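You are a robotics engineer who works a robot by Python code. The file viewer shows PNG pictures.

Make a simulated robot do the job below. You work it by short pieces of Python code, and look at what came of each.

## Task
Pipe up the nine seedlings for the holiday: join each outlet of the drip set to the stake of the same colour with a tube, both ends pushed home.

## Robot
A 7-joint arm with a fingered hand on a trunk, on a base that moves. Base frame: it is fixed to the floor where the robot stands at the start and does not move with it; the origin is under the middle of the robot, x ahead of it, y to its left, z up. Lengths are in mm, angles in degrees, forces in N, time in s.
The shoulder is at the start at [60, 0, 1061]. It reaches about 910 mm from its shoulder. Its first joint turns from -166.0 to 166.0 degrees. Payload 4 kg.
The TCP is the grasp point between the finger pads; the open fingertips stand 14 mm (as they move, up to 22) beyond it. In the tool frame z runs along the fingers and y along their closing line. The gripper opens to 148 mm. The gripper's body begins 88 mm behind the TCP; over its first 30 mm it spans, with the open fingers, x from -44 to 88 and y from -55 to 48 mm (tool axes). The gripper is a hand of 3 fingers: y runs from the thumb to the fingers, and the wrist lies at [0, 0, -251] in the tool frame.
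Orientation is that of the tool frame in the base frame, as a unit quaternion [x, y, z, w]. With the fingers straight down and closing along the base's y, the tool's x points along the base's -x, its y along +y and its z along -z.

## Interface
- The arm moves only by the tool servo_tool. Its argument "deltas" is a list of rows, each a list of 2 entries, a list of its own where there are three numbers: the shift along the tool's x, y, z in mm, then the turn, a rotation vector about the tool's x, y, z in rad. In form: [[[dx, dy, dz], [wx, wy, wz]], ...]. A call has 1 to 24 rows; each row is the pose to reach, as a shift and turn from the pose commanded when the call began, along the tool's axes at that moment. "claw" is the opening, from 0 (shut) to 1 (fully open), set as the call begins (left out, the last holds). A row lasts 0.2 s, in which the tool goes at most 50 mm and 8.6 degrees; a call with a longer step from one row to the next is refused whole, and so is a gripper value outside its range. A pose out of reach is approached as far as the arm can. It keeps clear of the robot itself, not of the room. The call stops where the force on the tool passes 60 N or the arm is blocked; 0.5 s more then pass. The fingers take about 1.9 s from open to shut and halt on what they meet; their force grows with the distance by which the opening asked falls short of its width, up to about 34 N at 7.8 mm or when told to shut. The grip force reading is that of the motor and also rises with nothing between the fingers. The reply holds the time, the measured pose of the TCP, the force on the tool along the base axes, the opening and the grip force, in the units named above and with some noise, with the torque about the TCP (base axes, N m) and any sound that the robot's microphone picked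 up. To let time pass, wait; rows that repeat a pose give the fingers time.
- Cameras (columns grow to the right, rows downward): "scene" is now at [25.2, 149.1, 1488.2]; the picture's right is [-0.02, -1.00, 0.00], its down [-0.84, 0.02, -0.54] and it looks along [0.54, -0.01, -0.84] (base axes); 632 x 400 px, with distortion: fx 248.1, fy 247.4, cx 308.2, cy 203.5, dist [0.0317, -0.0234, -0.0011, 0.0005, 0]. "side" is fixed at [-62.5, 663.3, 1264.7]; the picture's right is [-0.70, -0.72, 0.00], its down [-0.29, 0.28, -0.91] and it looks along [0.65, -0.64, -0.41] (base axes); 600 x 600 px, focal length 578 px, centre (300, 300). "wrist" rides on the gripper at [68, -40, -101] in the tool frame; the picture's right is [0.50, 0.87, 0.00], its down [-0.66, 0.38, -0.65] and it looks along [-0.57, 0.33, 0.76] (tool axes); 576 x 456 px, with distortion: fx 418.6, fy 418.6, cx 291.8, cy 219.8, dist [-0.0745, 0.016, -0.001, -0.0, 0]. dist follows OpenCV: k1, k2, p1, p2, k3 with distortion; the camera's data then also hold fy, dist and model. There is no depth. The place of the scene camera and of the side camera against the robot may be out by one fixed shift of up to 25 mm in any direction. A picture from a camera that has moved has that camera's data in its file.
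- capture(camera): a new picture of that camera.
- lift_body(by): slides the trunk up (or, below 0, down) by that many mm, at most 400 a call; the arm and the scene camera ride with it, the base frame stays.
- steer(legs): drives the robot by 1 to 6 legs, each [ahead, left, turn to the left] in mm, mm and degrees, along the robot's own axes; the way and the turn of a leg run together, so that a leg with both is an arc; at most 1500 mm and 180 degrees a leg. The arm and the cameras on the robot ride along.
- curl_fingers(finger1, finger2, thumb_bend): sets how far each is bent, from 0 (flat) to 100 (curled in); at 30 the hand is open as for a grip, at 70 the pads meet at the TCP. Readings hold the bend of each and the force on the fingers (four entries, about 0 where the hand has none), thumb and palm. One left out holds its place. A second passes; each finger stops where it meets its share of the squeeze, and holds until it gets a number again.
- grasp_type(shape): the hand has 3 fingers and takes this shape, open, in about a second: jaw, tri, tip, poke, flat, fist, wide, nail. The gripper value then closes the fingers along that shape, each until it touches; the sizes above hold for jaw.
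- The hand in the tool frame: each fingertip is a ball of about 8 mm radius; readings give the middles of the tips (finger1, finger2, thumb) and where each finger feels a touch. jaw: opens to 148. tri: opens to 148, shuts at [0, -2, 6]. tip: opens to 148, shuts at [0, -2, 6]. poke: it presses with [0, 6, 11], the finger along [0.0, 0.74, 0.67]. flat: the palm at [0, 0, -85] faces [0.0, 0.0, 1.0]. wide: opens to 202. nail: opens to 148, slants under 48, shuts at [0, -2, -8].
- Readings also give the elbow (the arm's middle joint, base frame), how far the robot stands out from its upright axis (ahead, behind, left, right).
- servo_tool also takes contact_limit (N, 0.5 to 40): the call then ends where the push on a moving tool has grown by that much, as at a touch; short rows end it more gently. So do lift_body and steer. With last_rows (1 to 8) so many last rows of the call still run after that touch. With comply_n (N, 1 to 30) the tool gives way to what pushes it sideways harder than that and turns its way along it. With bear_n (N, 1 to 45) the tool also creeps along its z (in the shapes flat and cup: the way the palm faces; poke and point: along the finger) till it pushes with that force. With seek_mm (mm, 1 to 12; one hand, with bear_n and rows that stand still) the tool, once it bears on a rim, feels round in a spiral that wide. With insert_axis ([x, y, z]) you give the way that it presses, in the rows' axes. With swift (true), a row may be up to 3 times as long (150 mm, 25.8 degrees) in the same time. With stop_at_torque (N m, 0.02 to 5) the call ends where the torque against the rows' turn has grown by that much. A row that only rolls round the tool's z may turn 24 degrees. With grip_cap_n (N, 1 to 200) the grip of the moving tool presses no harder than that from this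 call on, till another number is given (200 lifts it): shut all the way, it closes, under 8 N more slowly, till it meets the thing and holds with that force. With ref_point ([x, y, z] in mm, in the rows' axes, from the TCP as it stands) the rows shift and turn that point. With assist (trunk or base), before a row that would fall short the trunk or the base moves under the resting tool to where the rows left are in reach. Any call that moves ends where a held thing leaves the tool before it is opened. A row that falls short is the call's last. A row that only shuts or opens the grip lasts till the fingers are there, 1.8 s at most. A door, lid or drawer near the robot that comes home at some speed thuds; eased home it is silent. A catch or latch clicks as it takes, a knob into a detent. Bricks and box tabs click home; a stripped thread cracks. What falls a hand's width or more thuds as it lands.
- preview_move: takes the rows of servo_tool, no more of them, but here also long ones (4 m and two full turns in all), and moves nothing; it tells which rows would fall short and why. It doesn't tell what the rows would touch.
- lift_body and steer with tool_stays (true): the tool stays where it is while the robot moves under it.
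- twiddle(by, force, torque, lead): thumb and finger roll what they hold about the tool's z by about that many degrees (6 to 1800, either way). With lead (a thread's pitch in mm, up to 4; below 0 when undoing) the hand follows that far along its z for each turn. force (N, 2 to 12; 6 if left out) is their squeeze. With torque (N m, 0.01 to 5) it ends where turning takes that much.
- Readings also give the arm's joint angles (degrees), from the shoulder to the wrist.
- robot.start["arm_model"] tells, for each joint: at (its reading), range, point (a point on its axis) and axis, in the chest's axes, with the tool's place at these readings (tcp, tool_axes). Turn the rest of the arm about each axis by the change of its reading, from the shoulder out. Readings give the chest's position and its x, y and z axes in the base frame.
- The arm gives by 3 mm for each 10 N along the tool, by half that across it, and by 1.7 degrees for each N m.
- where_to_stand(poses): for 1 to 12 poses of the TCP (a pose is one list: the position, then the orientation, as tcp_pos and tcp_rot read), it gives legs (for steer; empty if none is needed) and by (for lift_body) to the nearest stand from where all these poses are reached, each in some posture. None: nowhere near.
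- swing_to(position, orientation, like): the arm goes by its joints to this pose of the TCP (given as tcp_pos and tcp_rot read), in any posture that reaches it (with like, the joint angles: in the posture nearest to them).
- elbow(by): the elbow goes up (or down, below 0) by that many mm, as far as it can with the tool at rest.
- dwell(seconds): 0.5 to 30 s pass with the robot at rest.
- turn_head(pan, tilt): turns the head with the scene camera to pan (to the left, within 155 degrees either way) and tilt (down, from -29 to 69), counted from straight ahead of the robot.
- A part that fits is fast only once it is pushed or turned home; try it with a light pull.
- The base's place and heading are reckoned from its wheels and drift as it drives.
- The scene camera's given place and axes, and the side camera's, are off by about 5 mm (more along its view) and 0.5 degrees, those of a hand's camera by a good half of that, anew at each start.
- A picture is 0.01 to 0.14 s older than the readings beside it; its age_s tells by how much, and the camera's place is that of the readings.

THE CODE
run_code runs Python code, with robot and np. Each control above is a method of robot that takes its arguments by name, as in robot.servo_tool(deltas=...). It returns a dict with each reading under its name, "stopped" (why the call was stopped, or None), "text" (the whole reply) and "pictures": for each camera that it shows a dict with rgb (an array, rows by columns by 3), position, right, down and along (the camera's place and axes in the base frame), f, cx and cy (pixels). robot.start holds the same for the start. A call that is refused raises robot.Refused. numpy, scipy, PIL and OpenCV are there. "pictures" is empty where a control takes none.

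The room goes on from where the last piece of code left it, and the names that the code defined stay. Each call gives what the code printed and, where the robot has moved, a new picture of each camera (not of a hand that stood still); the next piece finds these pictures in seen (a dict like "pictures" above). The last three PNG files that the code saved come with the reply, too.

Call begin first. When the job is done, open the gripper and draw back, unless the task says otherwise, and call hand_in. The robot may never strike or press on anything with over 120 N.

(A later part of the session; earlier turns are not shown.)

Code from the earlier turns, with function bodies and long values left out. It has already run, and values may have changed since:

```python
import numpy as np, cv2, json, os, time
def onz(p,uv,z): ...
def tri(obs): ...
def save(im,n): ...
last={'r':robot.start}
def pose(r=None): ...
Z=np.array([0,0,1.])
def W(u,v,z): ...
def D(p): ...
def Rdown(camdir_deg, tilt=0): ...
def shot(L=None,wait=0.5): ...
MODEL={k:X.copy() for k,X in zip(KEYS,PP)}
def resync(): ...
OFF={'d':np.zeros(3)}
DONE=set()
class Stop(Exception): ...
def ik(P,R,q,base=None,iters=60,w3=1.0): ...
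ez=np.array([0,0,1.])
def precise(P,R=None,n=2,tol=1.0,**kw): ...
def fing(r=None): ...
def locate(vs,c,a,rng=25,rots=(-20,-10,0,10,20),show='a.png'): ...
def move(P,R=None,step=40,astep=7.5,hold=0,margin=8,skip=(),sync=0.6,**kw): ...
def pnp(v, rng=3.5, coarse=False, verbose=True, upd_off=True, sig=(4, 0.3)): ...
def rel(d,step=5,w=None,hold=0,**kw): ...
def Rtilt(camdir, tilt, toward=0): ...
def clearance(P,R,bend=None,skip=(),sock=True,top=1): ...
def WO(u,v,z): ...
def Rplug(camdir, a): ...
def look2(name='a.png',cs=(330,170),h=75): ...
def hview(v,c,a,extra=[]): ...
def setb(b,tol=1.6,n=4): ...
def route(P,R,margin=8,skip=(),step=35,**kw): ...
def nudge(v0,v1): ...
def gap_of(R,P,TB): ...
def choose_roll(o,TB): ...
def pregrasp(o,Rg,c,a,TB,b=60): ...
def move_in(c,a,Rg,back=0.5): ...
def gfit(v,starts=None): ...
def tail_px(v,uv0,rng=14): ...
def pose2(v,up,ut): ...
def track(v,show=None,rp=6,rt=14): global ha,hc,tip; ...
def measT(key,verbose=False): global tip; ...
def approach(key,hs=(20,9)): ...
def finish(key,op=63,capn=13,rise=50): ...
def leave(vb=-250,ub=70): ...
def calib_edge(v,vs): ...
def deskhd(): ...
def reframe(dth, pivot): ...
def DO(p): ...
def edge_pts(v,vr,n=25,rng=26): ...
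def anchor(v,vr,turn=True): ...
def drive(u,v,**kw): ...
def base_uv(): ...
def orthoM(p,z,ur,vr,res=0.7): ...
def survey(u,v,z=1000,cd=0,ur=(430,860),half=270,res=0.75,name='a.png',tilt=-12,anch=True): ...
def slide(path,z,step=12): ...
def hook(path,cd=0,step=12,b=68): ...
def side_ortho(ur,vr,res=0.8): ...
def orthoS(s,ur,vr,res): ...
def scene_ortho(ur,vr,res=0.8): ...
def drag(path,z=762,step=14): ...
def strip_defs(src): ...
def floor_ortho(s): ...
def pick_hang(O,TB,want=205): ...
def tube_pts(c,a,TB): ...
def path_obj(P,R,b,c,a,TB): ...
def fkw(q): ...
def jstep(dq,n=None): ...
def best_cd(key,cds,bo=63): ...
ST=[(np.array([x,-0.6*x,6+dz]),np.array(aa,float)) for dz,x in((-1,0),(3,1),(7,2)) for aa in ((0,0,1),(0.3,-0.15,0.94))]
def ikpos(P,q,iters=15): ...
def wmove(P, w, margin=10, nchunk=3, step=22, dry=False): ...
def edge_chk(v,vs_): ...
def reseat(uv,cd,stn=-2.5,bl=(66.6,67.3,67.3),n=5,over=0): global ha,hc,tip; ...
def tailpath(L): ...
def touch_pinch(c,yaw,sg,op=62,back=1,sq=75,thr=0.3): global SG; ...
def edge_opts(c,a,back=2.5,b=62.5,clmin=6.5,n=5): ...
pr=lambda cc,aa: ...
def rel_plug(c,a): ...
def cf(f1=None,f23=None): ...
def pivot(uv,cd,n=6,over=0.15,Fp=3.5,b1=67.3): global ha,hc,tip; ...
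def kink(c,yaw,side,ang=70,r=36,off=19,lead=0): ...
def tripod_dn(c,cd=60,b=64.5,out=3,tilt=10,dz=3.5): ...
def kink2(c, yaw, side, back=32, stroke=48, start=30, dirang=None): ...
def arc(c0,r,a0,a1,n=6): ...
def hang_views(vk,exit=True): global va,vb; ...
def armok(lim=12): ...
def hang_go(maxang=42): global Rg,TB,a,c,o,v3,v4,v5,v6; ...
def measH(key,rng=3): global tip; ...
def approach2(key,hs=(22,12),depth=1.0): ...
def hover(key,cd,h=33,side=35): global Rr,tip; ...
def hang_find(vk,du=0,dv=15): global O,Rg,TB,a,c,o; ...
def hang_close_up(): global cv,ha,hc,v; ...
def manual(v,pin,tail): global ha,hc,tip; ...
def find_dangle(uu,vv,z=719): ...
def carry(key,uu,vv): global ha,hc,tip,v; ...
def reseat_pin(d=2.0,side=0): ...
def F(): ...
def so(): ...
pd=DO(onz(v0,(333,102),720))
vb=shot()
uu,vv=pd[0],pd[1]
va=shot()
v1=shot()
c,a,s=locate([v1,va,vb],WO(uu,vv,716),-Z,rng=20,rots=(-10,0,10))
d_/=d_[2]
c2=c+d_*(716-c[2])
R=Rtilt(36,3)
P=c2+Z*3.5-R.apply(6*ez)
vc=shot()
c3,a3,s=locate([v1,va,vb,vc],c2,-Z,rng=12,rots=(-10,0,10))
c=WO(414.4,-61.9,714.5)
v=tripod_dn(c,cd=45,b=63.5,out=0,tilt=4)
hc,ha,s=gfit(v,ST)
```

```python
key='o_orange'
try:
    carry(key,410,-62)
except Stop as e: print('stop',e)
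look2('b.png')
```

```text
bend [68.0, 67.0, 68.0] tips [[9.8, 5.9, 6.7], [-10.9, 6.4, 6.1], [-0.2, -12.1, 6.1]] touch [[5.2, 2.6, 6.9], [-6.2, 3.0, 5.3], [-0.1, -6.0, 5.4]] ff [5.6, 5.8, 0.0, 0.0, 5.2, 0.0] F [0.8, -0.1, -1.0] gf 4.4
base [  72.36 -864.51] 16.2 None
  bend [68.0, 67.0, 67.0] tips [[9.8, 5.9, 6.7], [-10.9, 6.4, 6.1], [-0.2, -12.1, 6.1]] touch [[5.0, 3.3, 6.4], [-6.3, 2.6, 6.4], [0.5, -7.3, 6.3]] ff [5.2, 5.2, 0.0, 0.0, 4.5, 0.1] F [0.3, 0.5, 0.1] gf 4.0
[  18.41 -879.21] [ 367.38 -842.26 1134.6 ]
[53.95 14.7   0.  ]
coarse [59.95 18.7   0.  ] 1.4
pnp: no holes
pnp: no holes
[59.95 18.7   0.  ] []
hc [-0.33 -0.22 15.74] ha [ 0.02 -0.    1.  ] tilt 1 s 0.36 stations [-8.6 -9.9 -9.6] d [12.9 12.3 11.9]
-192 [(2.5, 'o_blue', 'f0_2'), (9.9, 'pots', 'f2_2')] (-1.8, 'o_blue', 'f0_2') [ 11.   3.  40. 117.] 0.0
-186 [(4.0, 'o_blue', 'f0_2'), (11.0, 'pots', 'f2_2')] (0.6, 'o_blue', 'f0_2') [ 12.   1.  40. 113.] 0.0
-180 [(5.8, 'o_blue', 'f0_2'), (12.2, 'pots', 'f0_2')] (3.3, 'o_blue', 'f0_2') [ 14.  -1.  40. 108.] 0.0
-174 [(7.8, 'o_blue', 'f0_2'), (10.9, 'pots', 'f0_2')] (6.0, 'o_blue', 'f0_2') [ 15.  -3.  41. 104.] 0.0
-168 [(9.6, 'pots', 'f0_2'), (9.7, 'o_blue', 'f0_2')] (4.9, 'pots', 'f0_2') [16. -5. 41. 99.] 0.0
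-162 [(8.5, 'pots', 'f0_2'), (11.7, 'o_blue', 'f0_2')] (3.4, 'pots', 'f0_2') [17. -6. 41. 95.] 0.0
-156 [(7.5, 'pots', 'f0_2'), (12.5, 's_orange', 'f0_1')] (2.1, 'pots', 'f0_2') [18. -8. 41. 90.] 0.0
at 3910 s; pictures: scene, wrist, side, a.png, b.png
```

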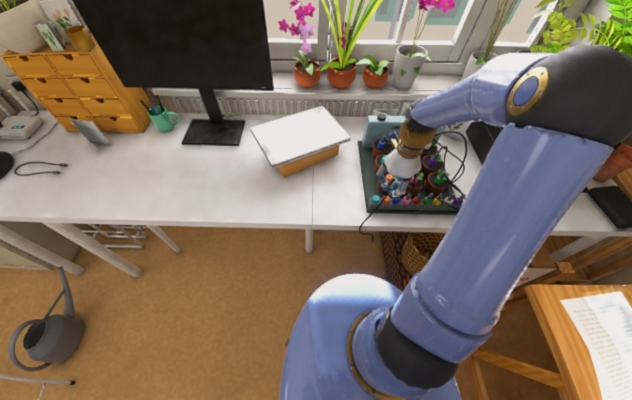

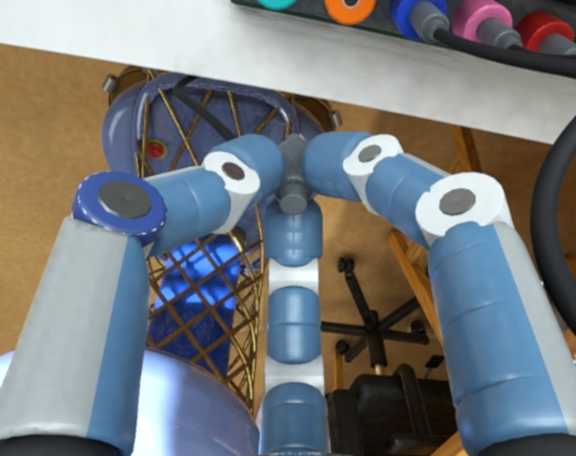

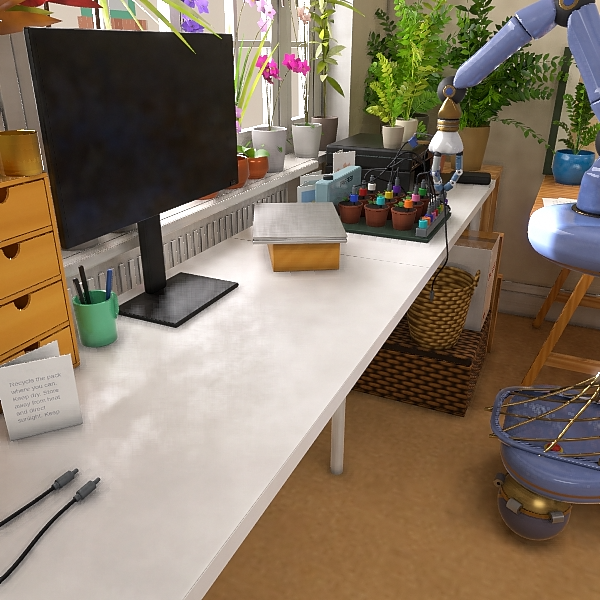

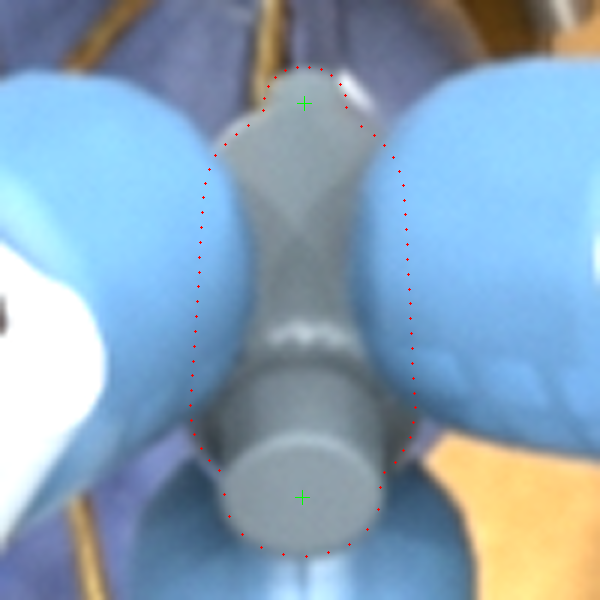

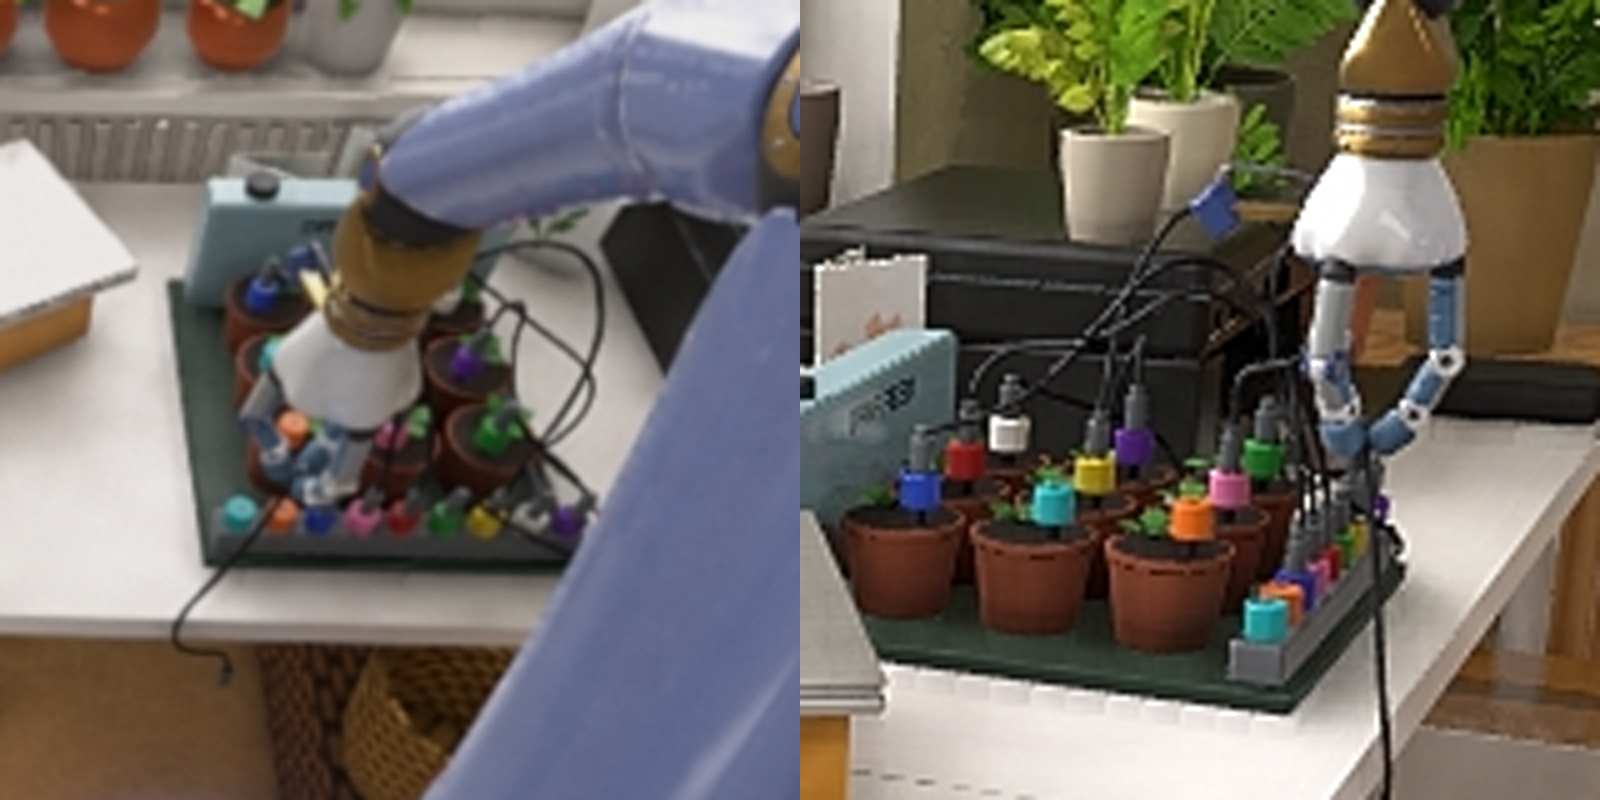

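```python
Xo=onz(v,(349,3),MODEL[key][2]);print(D(Xo-MODEL[key]),D(OFF['d']))
OFF['d']=np.r_[(Xo-MODEL[key])[:2],0]
print(DO(pose()[0]))
route(WO(512,-970,885),Rdown(-172),step=10)
v=shot(wait=1);q,n=pnp(v,rng=5);q,n=pnp(v);print(D(OFF['d']),list(q.get('det',{})))
hc,ha,s=gfit(v,[(hc,ha)]);tip=hc+21.5*ha;save(hview(v,hc,ha),'a.png');fing()
```

```text
[57.24 14.73  0.  ] [59.95 18.7   0.  ]
[ 495.89 -966.18  900.7 ]
pnp n 2 inl 2 med 0.08 dx [-2.57  0.52  0.03] [0.03 0.06 0.73]
pnp n 2 inl 2 med 0.08 dx [-0.2   1.51  0.01] [0.06 0.02 0.75]
[59.96 15.83  0.  ] ['o_orange', 'o_cyan']
hc [-0.06 -0.46 15.63] ha [ 0.03 -0.01  1.  ] tilt 2 s 0.37 stations [-8.5 -9.9 -9.4] d [12.8 12.6 11.7]
  bend [68.0, 67.0, 68.0] tips [[10.7, 6.2, 6.9], [-10.9, 6.4, 6.1], [-0.2, -12.1, 6.1]] touch [[5.1, 3.3, 7.5], [-6.4, 2.7, 7.5], [-0.3, -5.8, 6.2]] ff [5.5, 5.4, 0.0, 0.1, 4.6, 0.0] F [-0.4, 1.2, -0.2] gf 4.2
at 3913 s; pictures: scene, wrist, side, a.png
```

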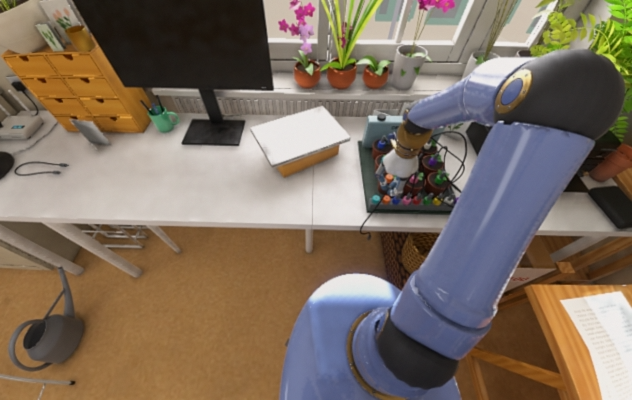

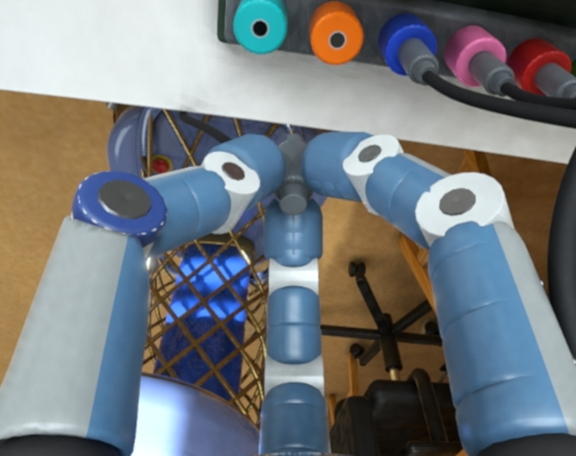

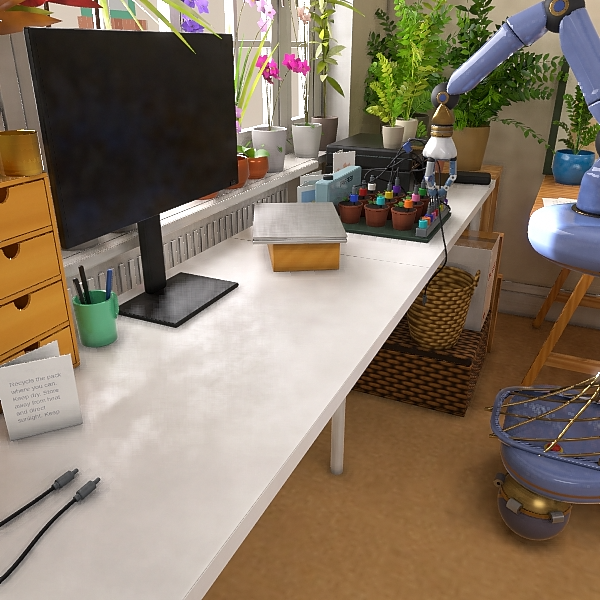

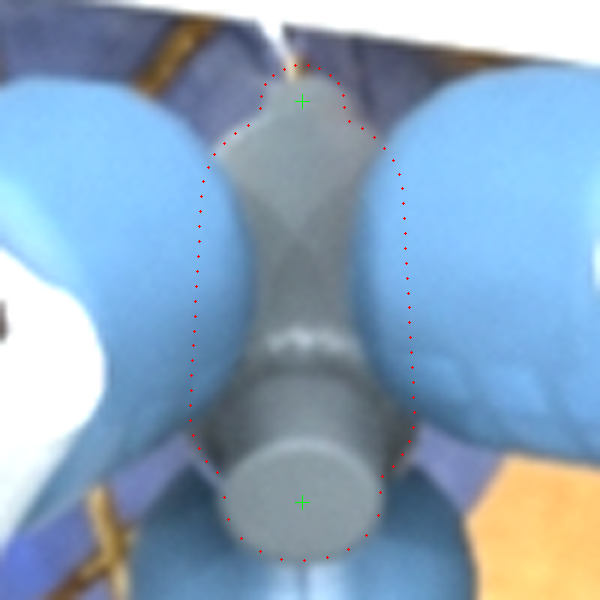

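```python
hover(key,-173,side=25)
d=approach(key)
```

```text
[0.1, 0.4, 1.3]
track 0.86 0.79 hc [-0.37 -0.03 16.01] ha [0.01 0.01 1.  ] d [12.8 12.3 11.9] st [ -8.9  -9.9 -10.1]
  pin-hole [-1.48  0.37 30.99] tilt [-1.3 -0.9] n 2 True F [-0.58, -0.32, 0.1]
clear at home (9.5, 'o_blue', 'f0_2')
track 0.79 0.79 hc [-0.53 -0.03 15.86] ha [-0.01  0.02  1.  ] d [12.9 12.3 11.9] st [ -8.9  -9.6 -10. ]
  pin-hole [-0.85 -0.99 19.79] tilt [-1.1  0.3] n 2 True F [-0.63, 0.36, 0.47]
track 0.71 0.8 hc [-0.5  -0.05 15.81] ha [0.   0.02 1.  ] d [12.9 12.3 11.9] st [-8.8 -9.6 -9.9]
  pin-hole [ 0.16  1.26 10.09] tilt [ 0.3 -0.1] n 2 True F [-0.2, 0.27, 0.1]
track 0.73 0.8 hc [-0.47 -0.21 16.31] ha [0.   0.01 1.  ] d [12.9 12.4 11.8] st [ -9.3 -10.2 -10.3]
  pin-hole [0.46 0.14 6.44] tilt [0.6 0.5] n 2 True F [-0.4, -0.44, 0.93]
depth -2.2 None [-0.97, 0.02, 1.19]
  bend [68.0, 67.0, 68.0] tips [[10.1, 6.1, 6.7], [-10.9, 6.4, 6.1], [-0.2, -12.1, 6.1]] touch [[5.8, 2.3, 6.8], [-6.2, 3.0, 7.6], [0.3, -5.8, 6.2]] ff [5.0, 4.3, 0.0, 0.0, 4.0, 0.1] F [-0.2, 0.9, 0.5] gf 3.7
at 3924 s; pictures: scene, wrist, side, a.png
```

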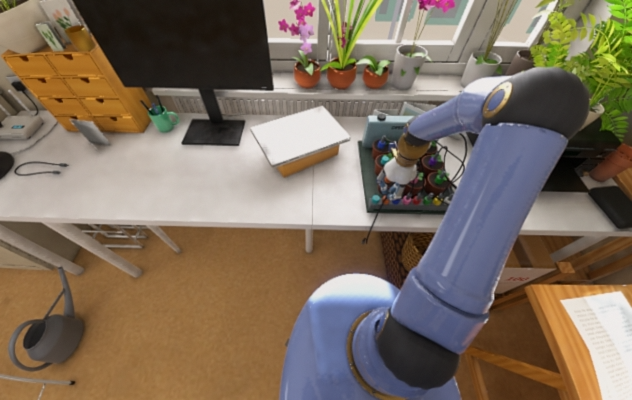

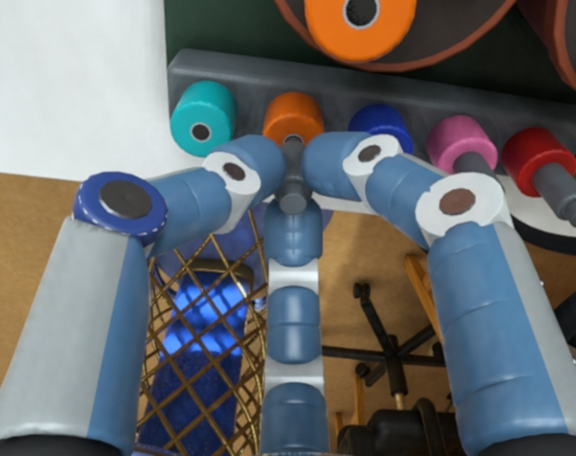

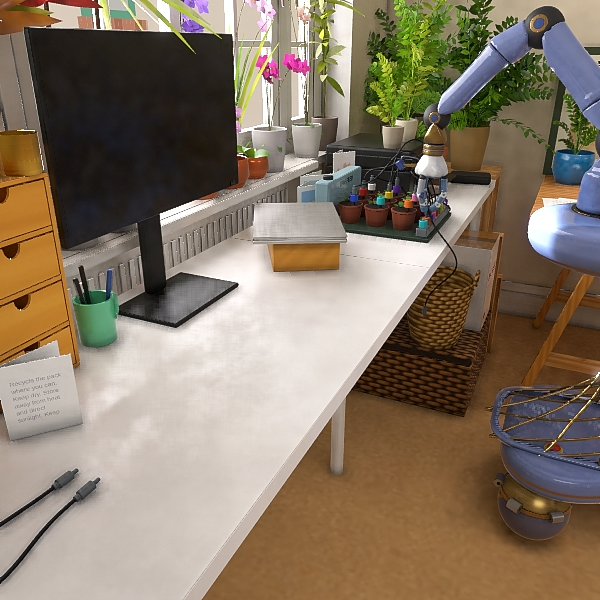

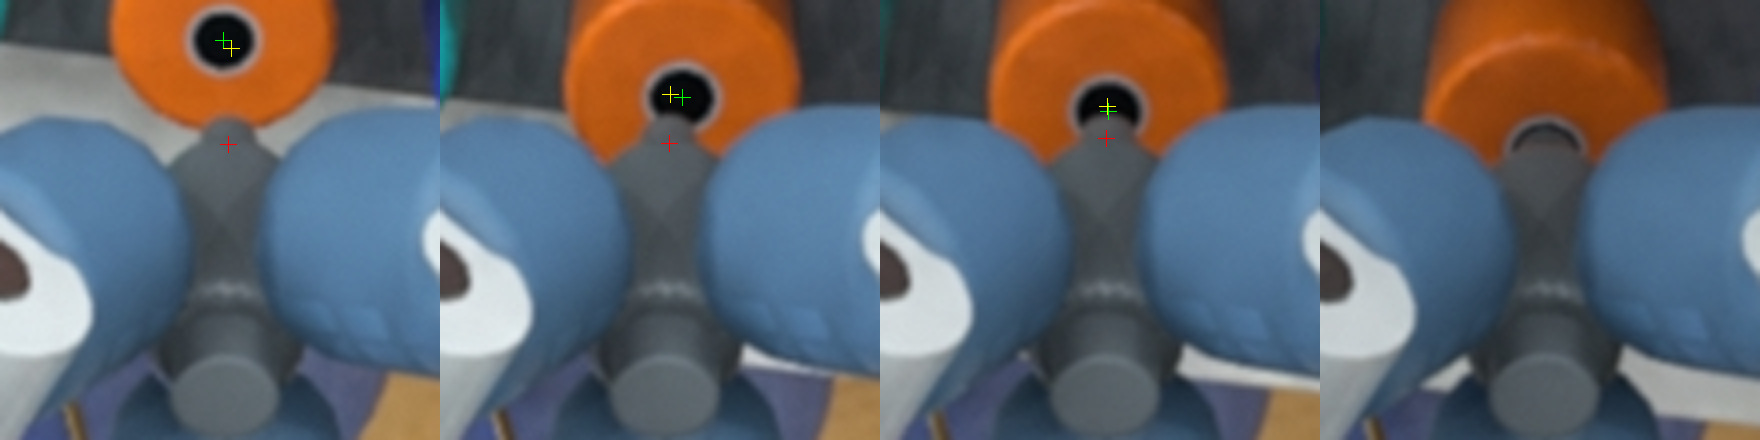

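```python
finish(key,op=63.5,rise=42)
```

```text
2.0 dz 2.7 F [-0.6  0.6  2.5] [12.2, 11.3] 11.7 [68.0, 68.0, 68.0]  
3.5 dz 3.4 F [-1.   0.4  3.9] [12.8, 13.1] 12.7 [68.0, 68.0, 68.0]  
5.0 dz 5.4 F [-0.7  0.7  4.3] [13.1, 12.6] 12.8 [68.0, 68.0, 68.0]  
6.5 dz 5.9 F [-0.9  0.2  5.6] [13.4, 12.7] 13.0 [68.0, 68.0, 68.0]  
8.0 dz 5.1 F [-0.5  0.5  6.8] [13.5, 12.9] 13.2 [68.0, 68.0, 68.0]  
9.5 dz 7.4 F [-0.5  0.6  8.8] [13.7, 12.9] 13.4 [68.0, 68.0, 68.0]  
11.0 dz 7.8 F [-0.5  0.1 10.4] [13.8, 13.0] 13.6 [68.0, 68.0, 68.0]  
12.5 dz 10.0 F [ 0.6 -0.6  8.3] [14.6, 12.4] 13.2 [68.0, 68.0, 68.0]  
  >> ['heard: snap']
14.0 dz 10.4 F [ 0.5 -0.5  8. ] [14.3, 12.7] 13.1 [68.0, 68.0, 68.0] SNAP 
15.5 dz 12.2 F [ 0.6 -0.6 10. ] [14.8, 12.5] 13.4 [68.0, 68.0, 68.0] SNAP 
17.0 dz 12.6 F [ 1.5 -0.1 15.2] [15.4, 13.0] 14.3 [68.0, 68.0, 68.0] SNAP 
F [1.01, 0.02, 0.11]
rise None
at 3941 s; pictures: scene, wrist, side, a.png
```

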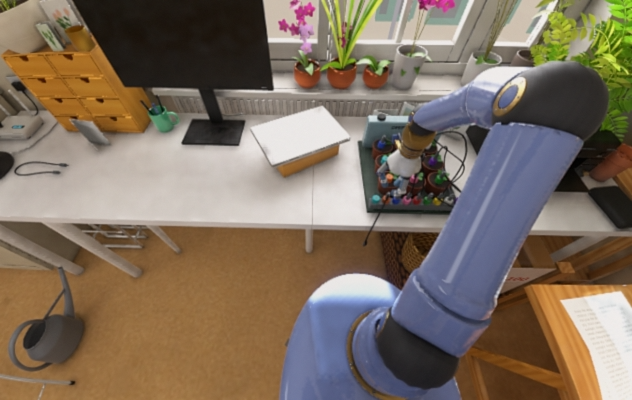

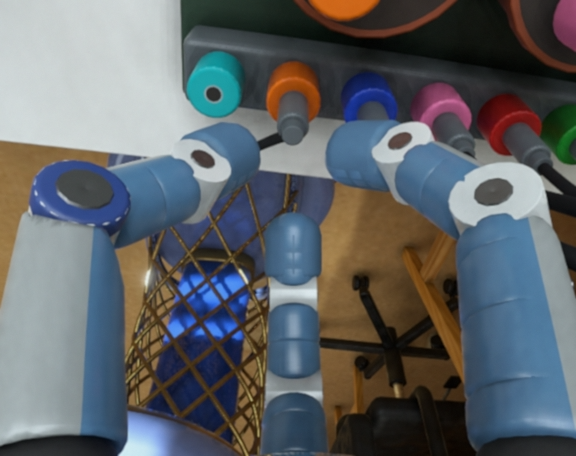

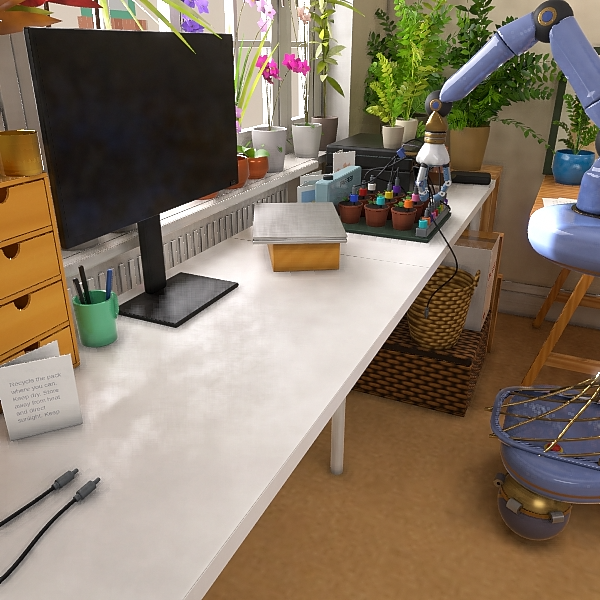

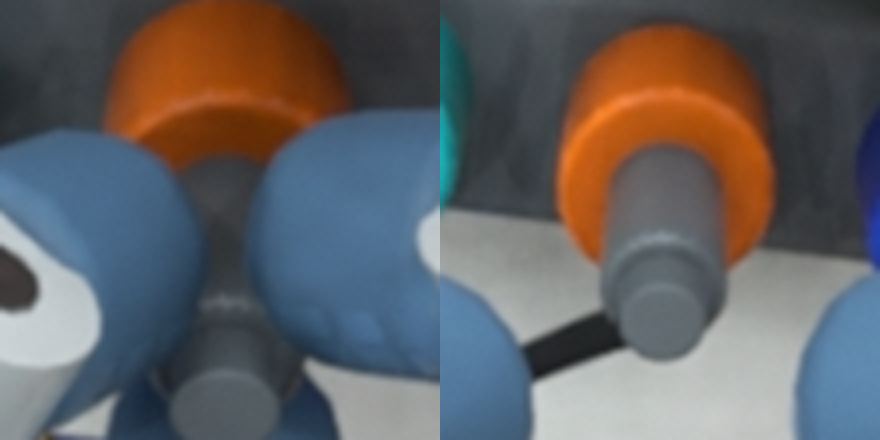

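```python
r=rel(W(-10,45,8),step=8,contact_limit=4);print(r['stopped'],F())
vk=-988
hang_views(vk);print(base_uv())
```

```text
None [-0.3 -0.6 -0.2]
base [  25.   -707.32] 16.1 None
[ -34.4  -723.86]
at 3961 s; pictures: scene, wrist, side, b.png
```

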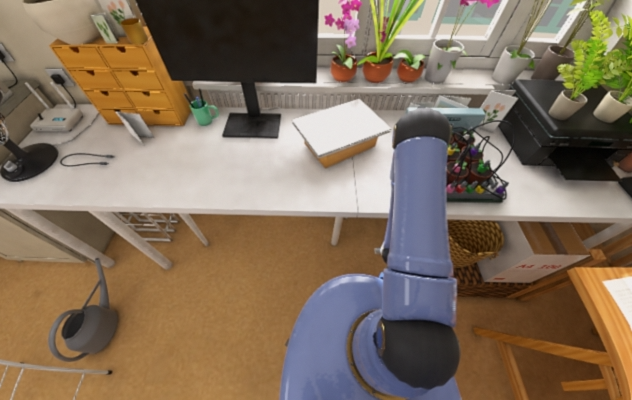

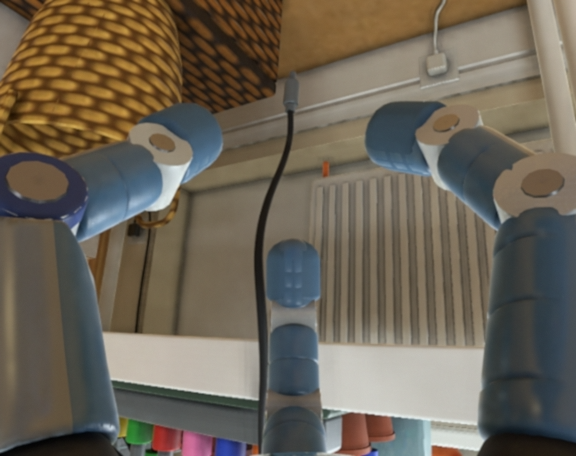

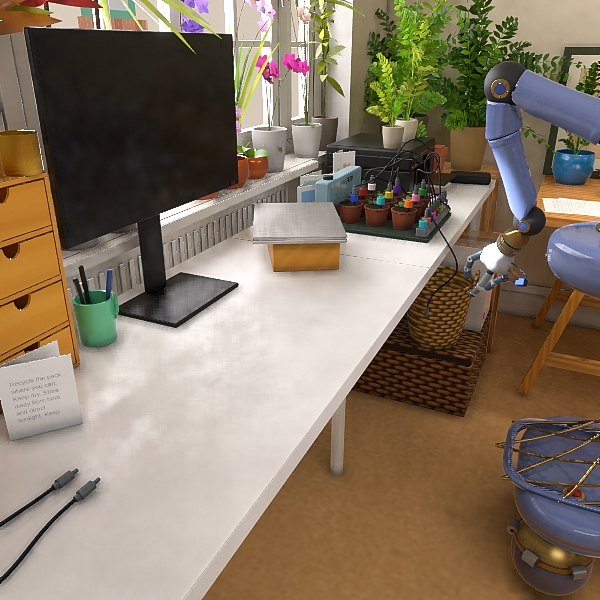

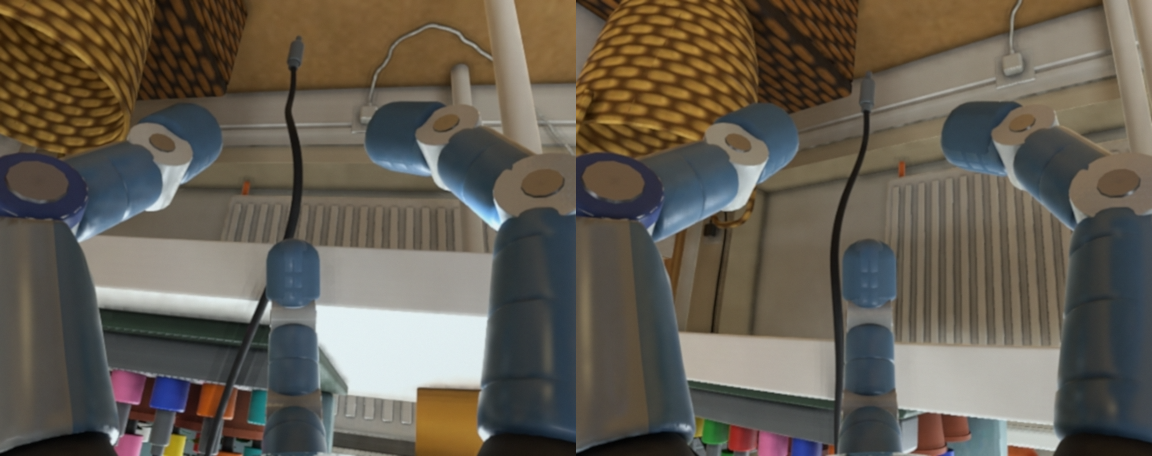

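```python
X_,e_=tri([(va,np.array([296,53.])),(vb,np.array([291,93.]))]);print(DO(X_),e_)
dd=DO(X_)
hang_find(vk,du=dd[0]-502,dv=dd[1]-vk)
```

```text
[ 500.61 -966.81  502.57] [array([0.1, 0.1]), array([-0.1, -0.1])]
locate [0.79, 0.49] [array([-0.2, -0.3]), array([0.3, 0.2])] -> [ 560.58 -951.11  500.86] [-18.8 -77.9] 0.54
[ 501.07 -967.3   500.86]
[[498.0, -966.0, 518.0], [498.0, -965.0, 548.0], [484.0, -960.0, 574.0], [466.0, -954.0, 596.0], [448.0, -946.0, 619.0], [431.0, -938.0, 643.0], [420.0, -929.0, 669.0], [424.0, -927.0, 698.0], [437.0, -933.0, 724.0]]
11.0 (13.9, 145.9, 10.9, 30.0, array([ 34. , -54.1]))
11.0 (13.9, 141.6, 7.7, 30.0, array([ 34. , -54.1]))
11.0 (28.2, 167.7, 6.8, 30.0, array([ 26.1, -52.5]))
10.9 (19.9, 162.7, 1.3, 27.0, array([ 24.5, -55.3]))
10.9 (19.9, 146.1, 1.3, 27.0, array([ 24.5, -55.3]))
8.3 (38.8, 157.5, 2.3, 30.0, array([ 18.3, -51.1]))
pick 10.5 (13.9, 151.5, 10.9, 30.0, array([ 34. , -54.1])) gap 210 [  38.   94.   -9.   65.  -95.  -42. -110.] 0.0 (15.3, 'desk', 'cuff') ((23, 'desk'), 102) [0.41 0.28 0.87]
[5.8, 62.7, -10.0, 139.3, 6.9, -50.9, -43.7]
at 3961 s; pictures: a.png
```

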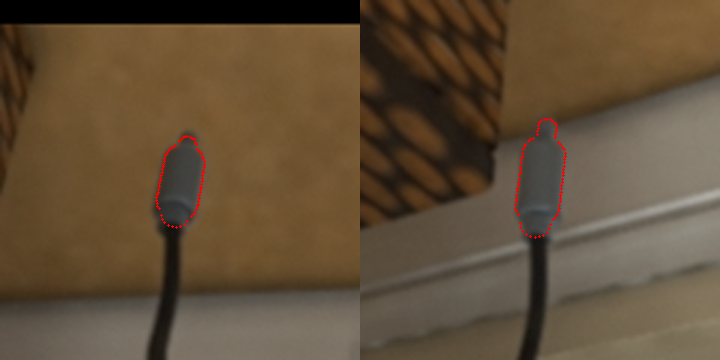

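```python
try: hang_go()
except Stop as e: print('stop',e)
```

```text
pregrasp [  0.   0. -42.] 9.3 18.4
po 22.4
[9.9, 91.5, -41.2, 112.5, -38.7, -81.7, -83.3] ((174, 'desk'), 23)
po 28.2
[11.0, 104.4, -56.2, 81.6, -53.2, -83.0, -107.3] ((83, 'desk'), 77)
locate [0.54, 0.39, 0.61] [array([0.2, 1.1]), array([1., 0.]), array([ 1.1, -0.5])] -> [ 562.42 -952.08  501.44] [ 51.5 -87. ] 0.53
[ 502.91 -968.28  501.44]
pick 7.1 (14.6, 153.2, 9.1, 33.0, array([ 31.5, -54.1])) gap 202 [  38.   94.   -8.   67.  -93.  -40. -109.] 0.0 (15.4, 'desk', 'cuff') ((24, 'desk'), 102) [0.32 0.44 0.84]
pregrasp [  0.   0. -42.] 9.5 18.2
po 17.9 (18.2, 'desk', 'palm')
[9.9, 105.3, -53.8, 76.1, -51.7, -76.3, -100.8] ((49, 'desk'), 75)
[ 501.81 -968.65  502.31] [ 49.5 -85.5] 0.45228704810142517
off [0.34 0.6  1.88] axis [0.26 0.46 0.85] 0.65 None
off [0.67 0.59 0.94] axis [0.29 0.46 0.84] 0.66 None
[11.8, 107.6, -49.4, 67.4, -53.3, -68.8, -99.0] ((26, 'desk'), 66)
at 3978 s; pictures: scene, wrist, side, b.png, a.png
```

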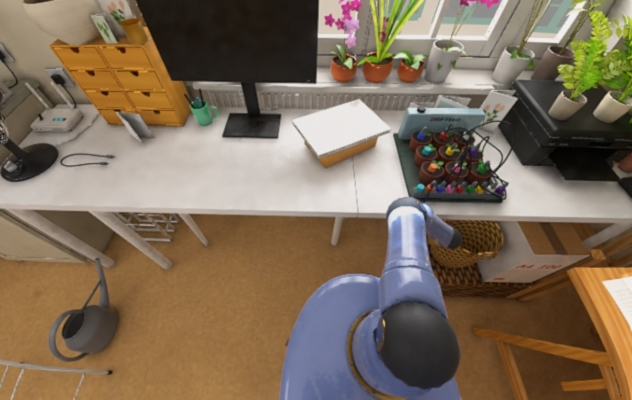

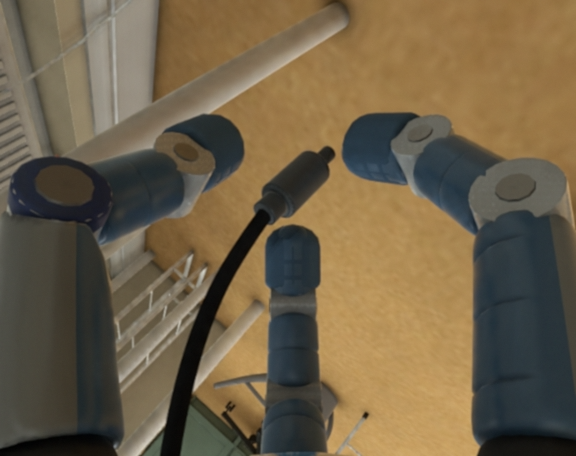

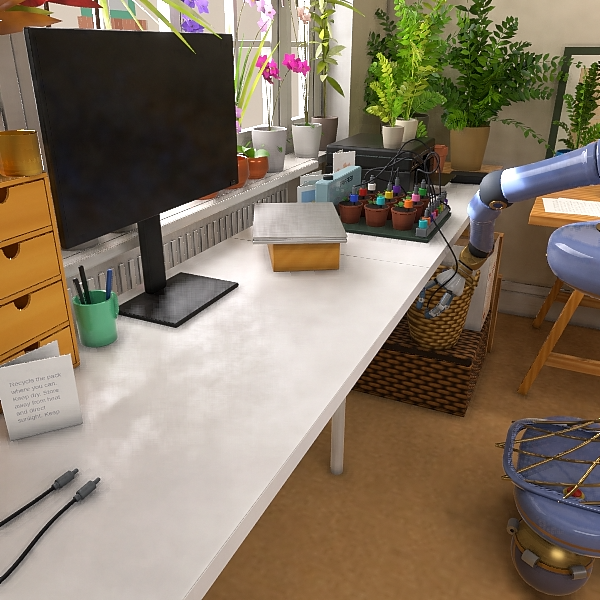

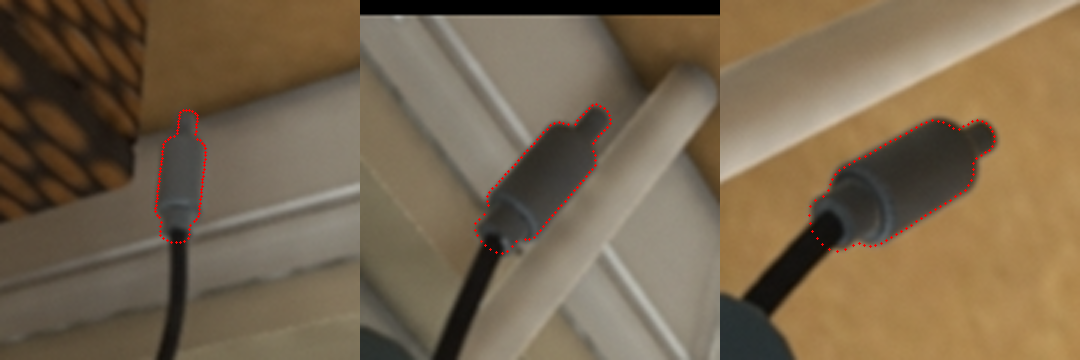

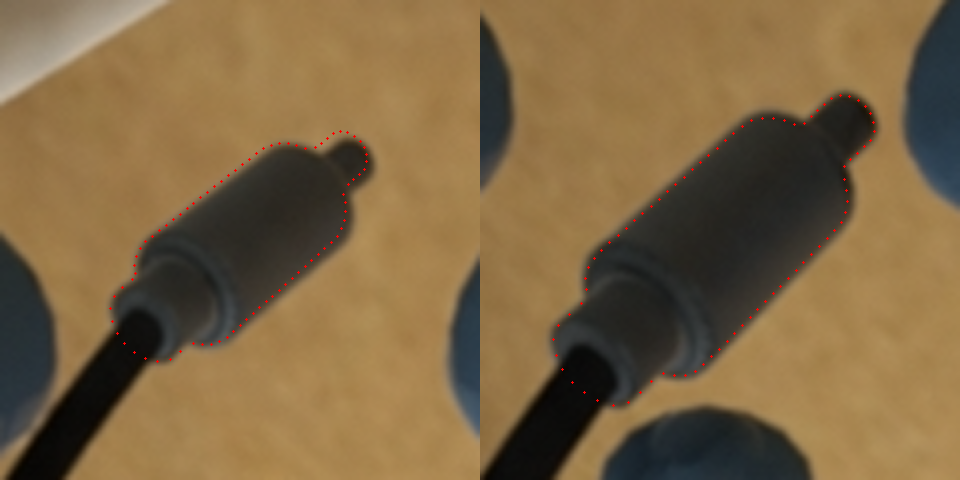

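```python
try: hang_close_up()
except Stop as e: print('stop',e)
```

```text
bend [68.0, 66.0, 67.0] tips [[9.8, 6.3, 6.4], [-11.3, 7.6, 6.7], [0.1, -12.8, 5.7]] touch [[4.5, 2.8, 8.8], [-8.0, 2.8, 6.6], [-0.4, -6.7, 5.0]] ff [3.5, 4.8, 0.0, 0.0, 4.5, 0.0] F [-0.4, -0.1, 0.3] gf 4.0
hc [-0.72 -0.3   9.35] ha [0.29 0.16 0.94] tilt 19 s 0.46 stations [ 1.3 -4.3 -5.2] d [12.7 12.8 12. ]
  bend [68.0, 66.0, 67.0] tips [[10.0, 4.9, 5.1], [-12.5, 5.3, 7.5], [0.1, -12.8, 5.7]] touch [[5.6, 1.8, 8.2], [-7.4, 3.7, 5.9], [-0.6, -6.7, 4.7]] ff [3.2, 5.2, 0.0, 0.0, 5.4, 0.0] F [-0.3, 0.6, 0.7] gf 4.0
[-2.1, 64.7, -37.0, 128.8, -29.7, -38.5, -60.5] [ 372. -979.  681.] [-41.4 -62. ] None
[-10.1, 54.4, -38.3, 126.8, -20.9, -9.5, -50.4] [ 373. -989.  740.] [-74.8 -59.8] None
[-7.6, 45.7, -36.6, 117.3, -12.7, 20.3, -43.8] [ 370. -999.  798.] [-102.5  -60. ] None
  bend [68.0, 66.0, 67.0] tips [[9.4, 6.1, 6.4], [-12.8, 5.9, 8.4], [0.3, -12.1, 3.8]] touch [[4.7, 2.6, 8.0], [-7.8, 3.1, 6.8], [-1.3, -5.4, 5.7]] ff [2.9, 5.1, 0.0, 0.0, 4.9, 0.1] F [0.7, -0.1, 0.9] gf 4.4
[29.3, 31.4, -12.0, 98.3, 8.0, 51.6, -74.5]
hc [-0.6  -0.86  9.72] ha [0.23 0.02 0.97] tilt 13 s 0.44 stations [-1.3 -5.  -5.8] d [11.7 12.4 11.3]
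at 3998 s; pictures: scene, wrist, side, a.png, b.png
```

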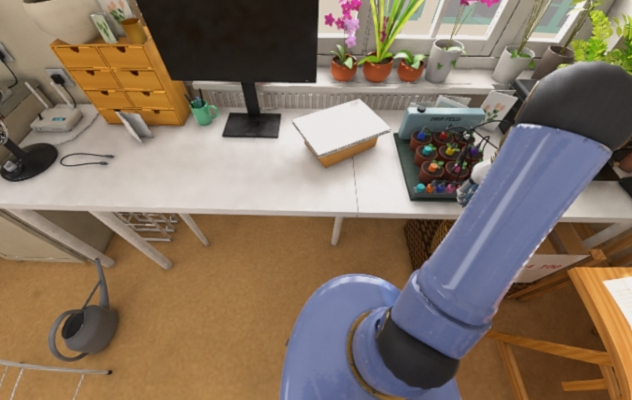

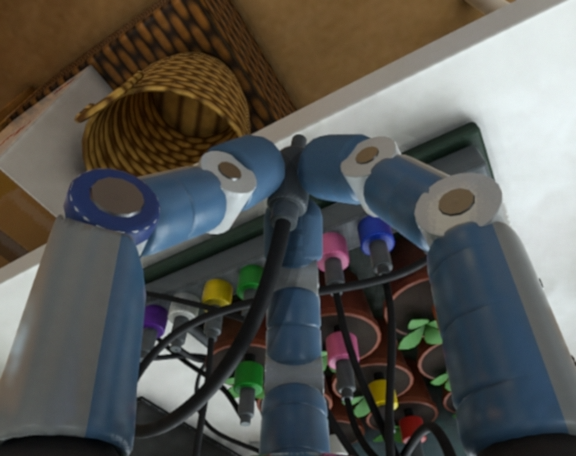

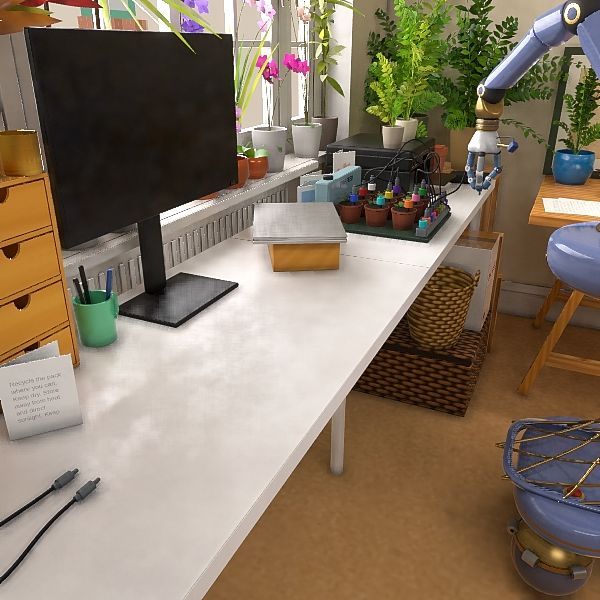

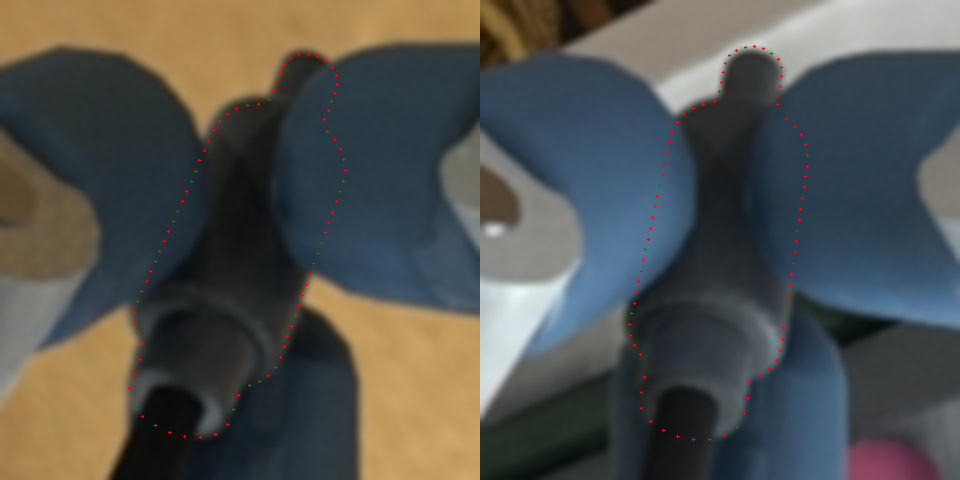

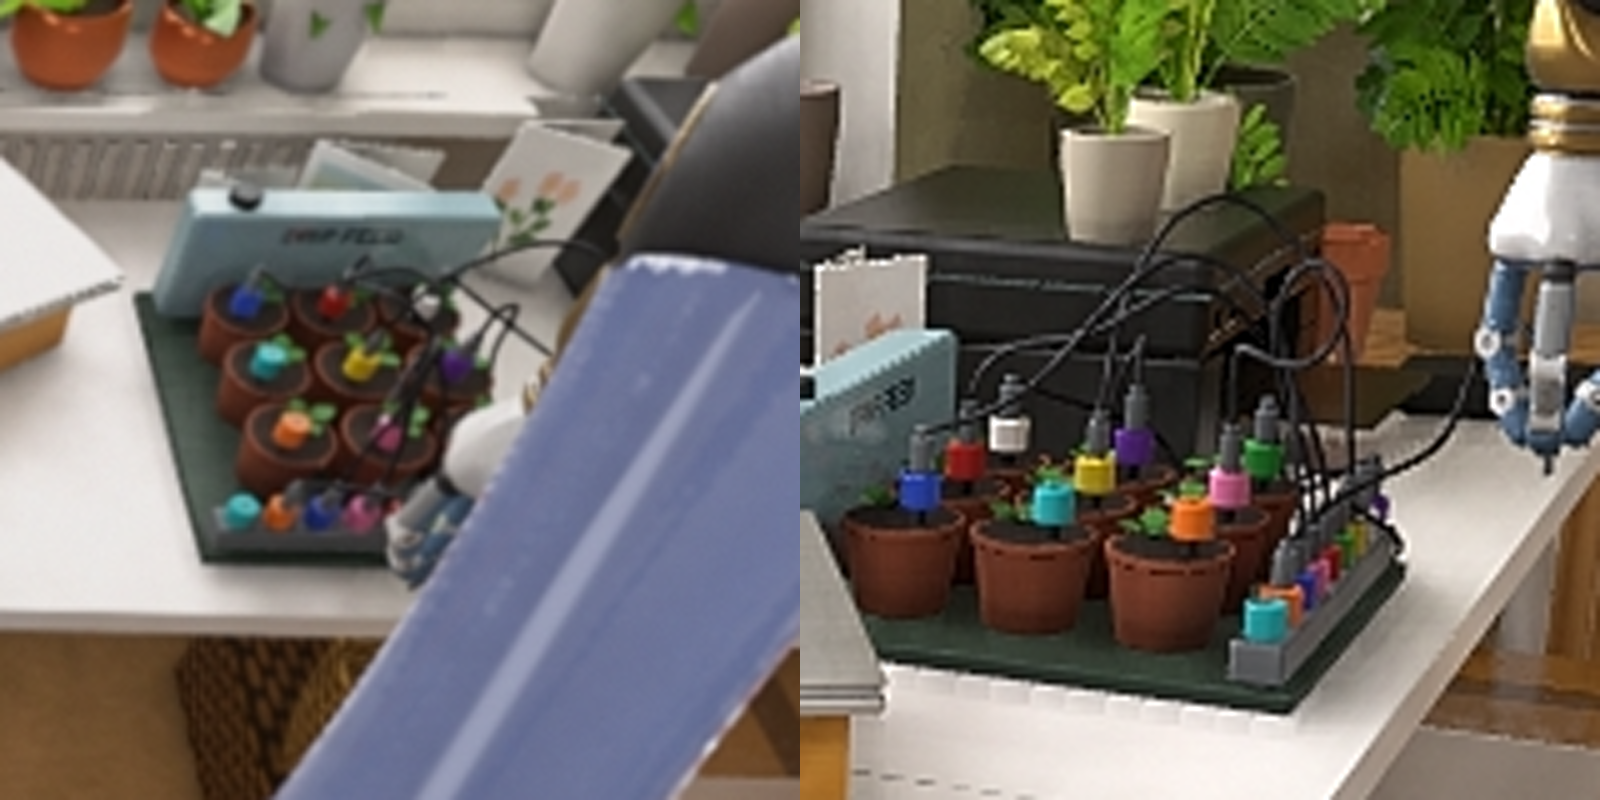

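```python
hc_s,ha_s=hc.copy(),ha.copy()
DONE.add('s_orange');hc,ha=np.array([0,0,10.]),np.array([0,0,1.]);tip=hc+21.5*ha
best_cd('o_cyan',range(-216,-130,8))
DONE.discard('s_orange');hc,ha=hc_s,ha_s;tip=hc+21.5*ha
```

```text
-216 [(-1.3, 'o_orange', 'f0_1'), (12.4, 'pots', 'f2_2')] (-6.8, 'o_orange', 'f0_2') [  62.  -78.   81. -172.] 61.0
-208 [(-1.6, 'o_orange', 'f0_1'), (14.7, 'pots', 'f2_2')] (-7.4, 'o_orange', 'f0_2') [  7.  29.  55. 106.] 0.0
-200 [(-0.9, 'o_orange', 'f0_1'), (16.8, 'pots', 'f0_2')] (-6.0, 'o_orange', 'f0_2') [ 8. 27. 54. 99.] 0.0
-192 [(0.7, 'o_orange', 'f0_1'), (14.3, 'pots', 'f0_2')] (-3.1, 'o_orange', 'f0_2') [ 9. 26. 54. 92.] 0.0
-184 [(3.0, 'o_orange', 'f0_1'), (12.0, 'pots', 'f0_2')] (0.5, 'o_orange', 'f0_2') [10. 24. 53. 85.] 0.0
-176 [(5.8, 'o_orange', 'f0_2'), (9.9, 'pots', 'f0_2')] (4.4, 'o_orange', 'f0_2') [11. 23. 53. 77.] 0.0
-168 [(7.9, 'pots', 'f0_2'), (8.7, 'o_orange', 'f0_2')] (3.7, 'pots', 'f0_2') [12. 21. 53. 70.] 0.0
-160 [(6.3, 'pots', 'f0_2'), (10.9, 's_orange', 'f0_0')] (1.6, 'pots', 'f0_2') [12. 20. 53. 63.] 0.0
-152 [(4.9, 'pots', 'f0_2'), (10.6, 's_orange', 'f0_0')] (-0.3, 'pots', 'f0_2') [13. 19. 52. 56.] 0.0
-144 [(3.9, 'pots', 'f0_2'), (12.4, 's_orange', 'f0_0')] (-1.8, 'pots', 'f0_2') [14. 18. 52. 48.] 0.0
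-136 [(3.8, 'pots', 'f0_2'), (10.4, 'o_orange', 'f1_2')] (-2.1, 'pots', 'f0_2') [14. 17. 52. 41.] 0.0
at 3998 s; pictures: none, as the robot has not moved
```

```python
key='s_orange'
drive(40,-850,tool_stays=True);print(base_uv(),DO(pose()[0]));fing()
move(WO(430,-990,960),Rplug(-55,ha),step=12,contact_limit=4);print(last['r']['stopped'],F(),DO(pose()[0]));fing()
move(WO(490,-955,985),Rplug(-75,ha),step=12,contact_limit=4);print(last['r']['stopped'],F(),DO(pose()[0]));fing()
v=shot(wait=0.5);look2('b.png');print(last['r']['joint angles'])
```

```text
base [  96.79 -835.77] 16.2 None
[  37.28 -851.97] [  397.32 -1019.42   900.2 ]
  bend [69.0, 66.0, 67.0] tips [[8.9, 5.0, 6.0], [-11.3, 6.6, 6.9], [-0.5, -13.0, 5.1]] touch [[3.8, 2.3, 7.3], [-7.5, 3.2, 6.4], [-1.1, -7.3, 5.7]] ff [3.9, 5.0, 0.0, 0.0, 4.5, 0.0] F [-0.4, 0.2, -0.3] gf 4.2
None [ 0.7 -0.4  0.1] [ 427.79 -988.44  959.7 ]
  bend [69.0, 66.0, 67.0] tips [[8.9, 5.0, 6.0], [-11.3, 6.6, 6.9], [-0.5, -13.0, 5.1]] touch [[3.5, 2.1, 6.7], [-7.6, 3.0, 6.2], [-0.8, -7.5, 5.8]] ff [3.9, 4.9, 0.1, 0.0, 4.4, 0.1] F [0.8, -0.2, 0.1] gf 3.9
None [ 0.2  0.  -0.2] [ 489.04 -952.95  985.9 ]
  bend [69.0, 66.0, 67.0] tips [[8.9, 5.0, 6.0], [-11.3, 6.6, 6.9], [-0.5, -13.0, 5.1]] touch [[3.9, 1.7, 7.2], [-7.0, 3.1, 6.4], [-1.4, -6.9, 6.2]] ff [4.0, 4.9, 0.0, 0.0, 4.4, 0.0] F [0.2, 0.1, -0.2] gf 4.8
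[-3.2, 15.7, -12.1, 107.0, -11.0, 60.8, 12.2]
at 4009 s; pictures: scene, wrist, side, b.png
```

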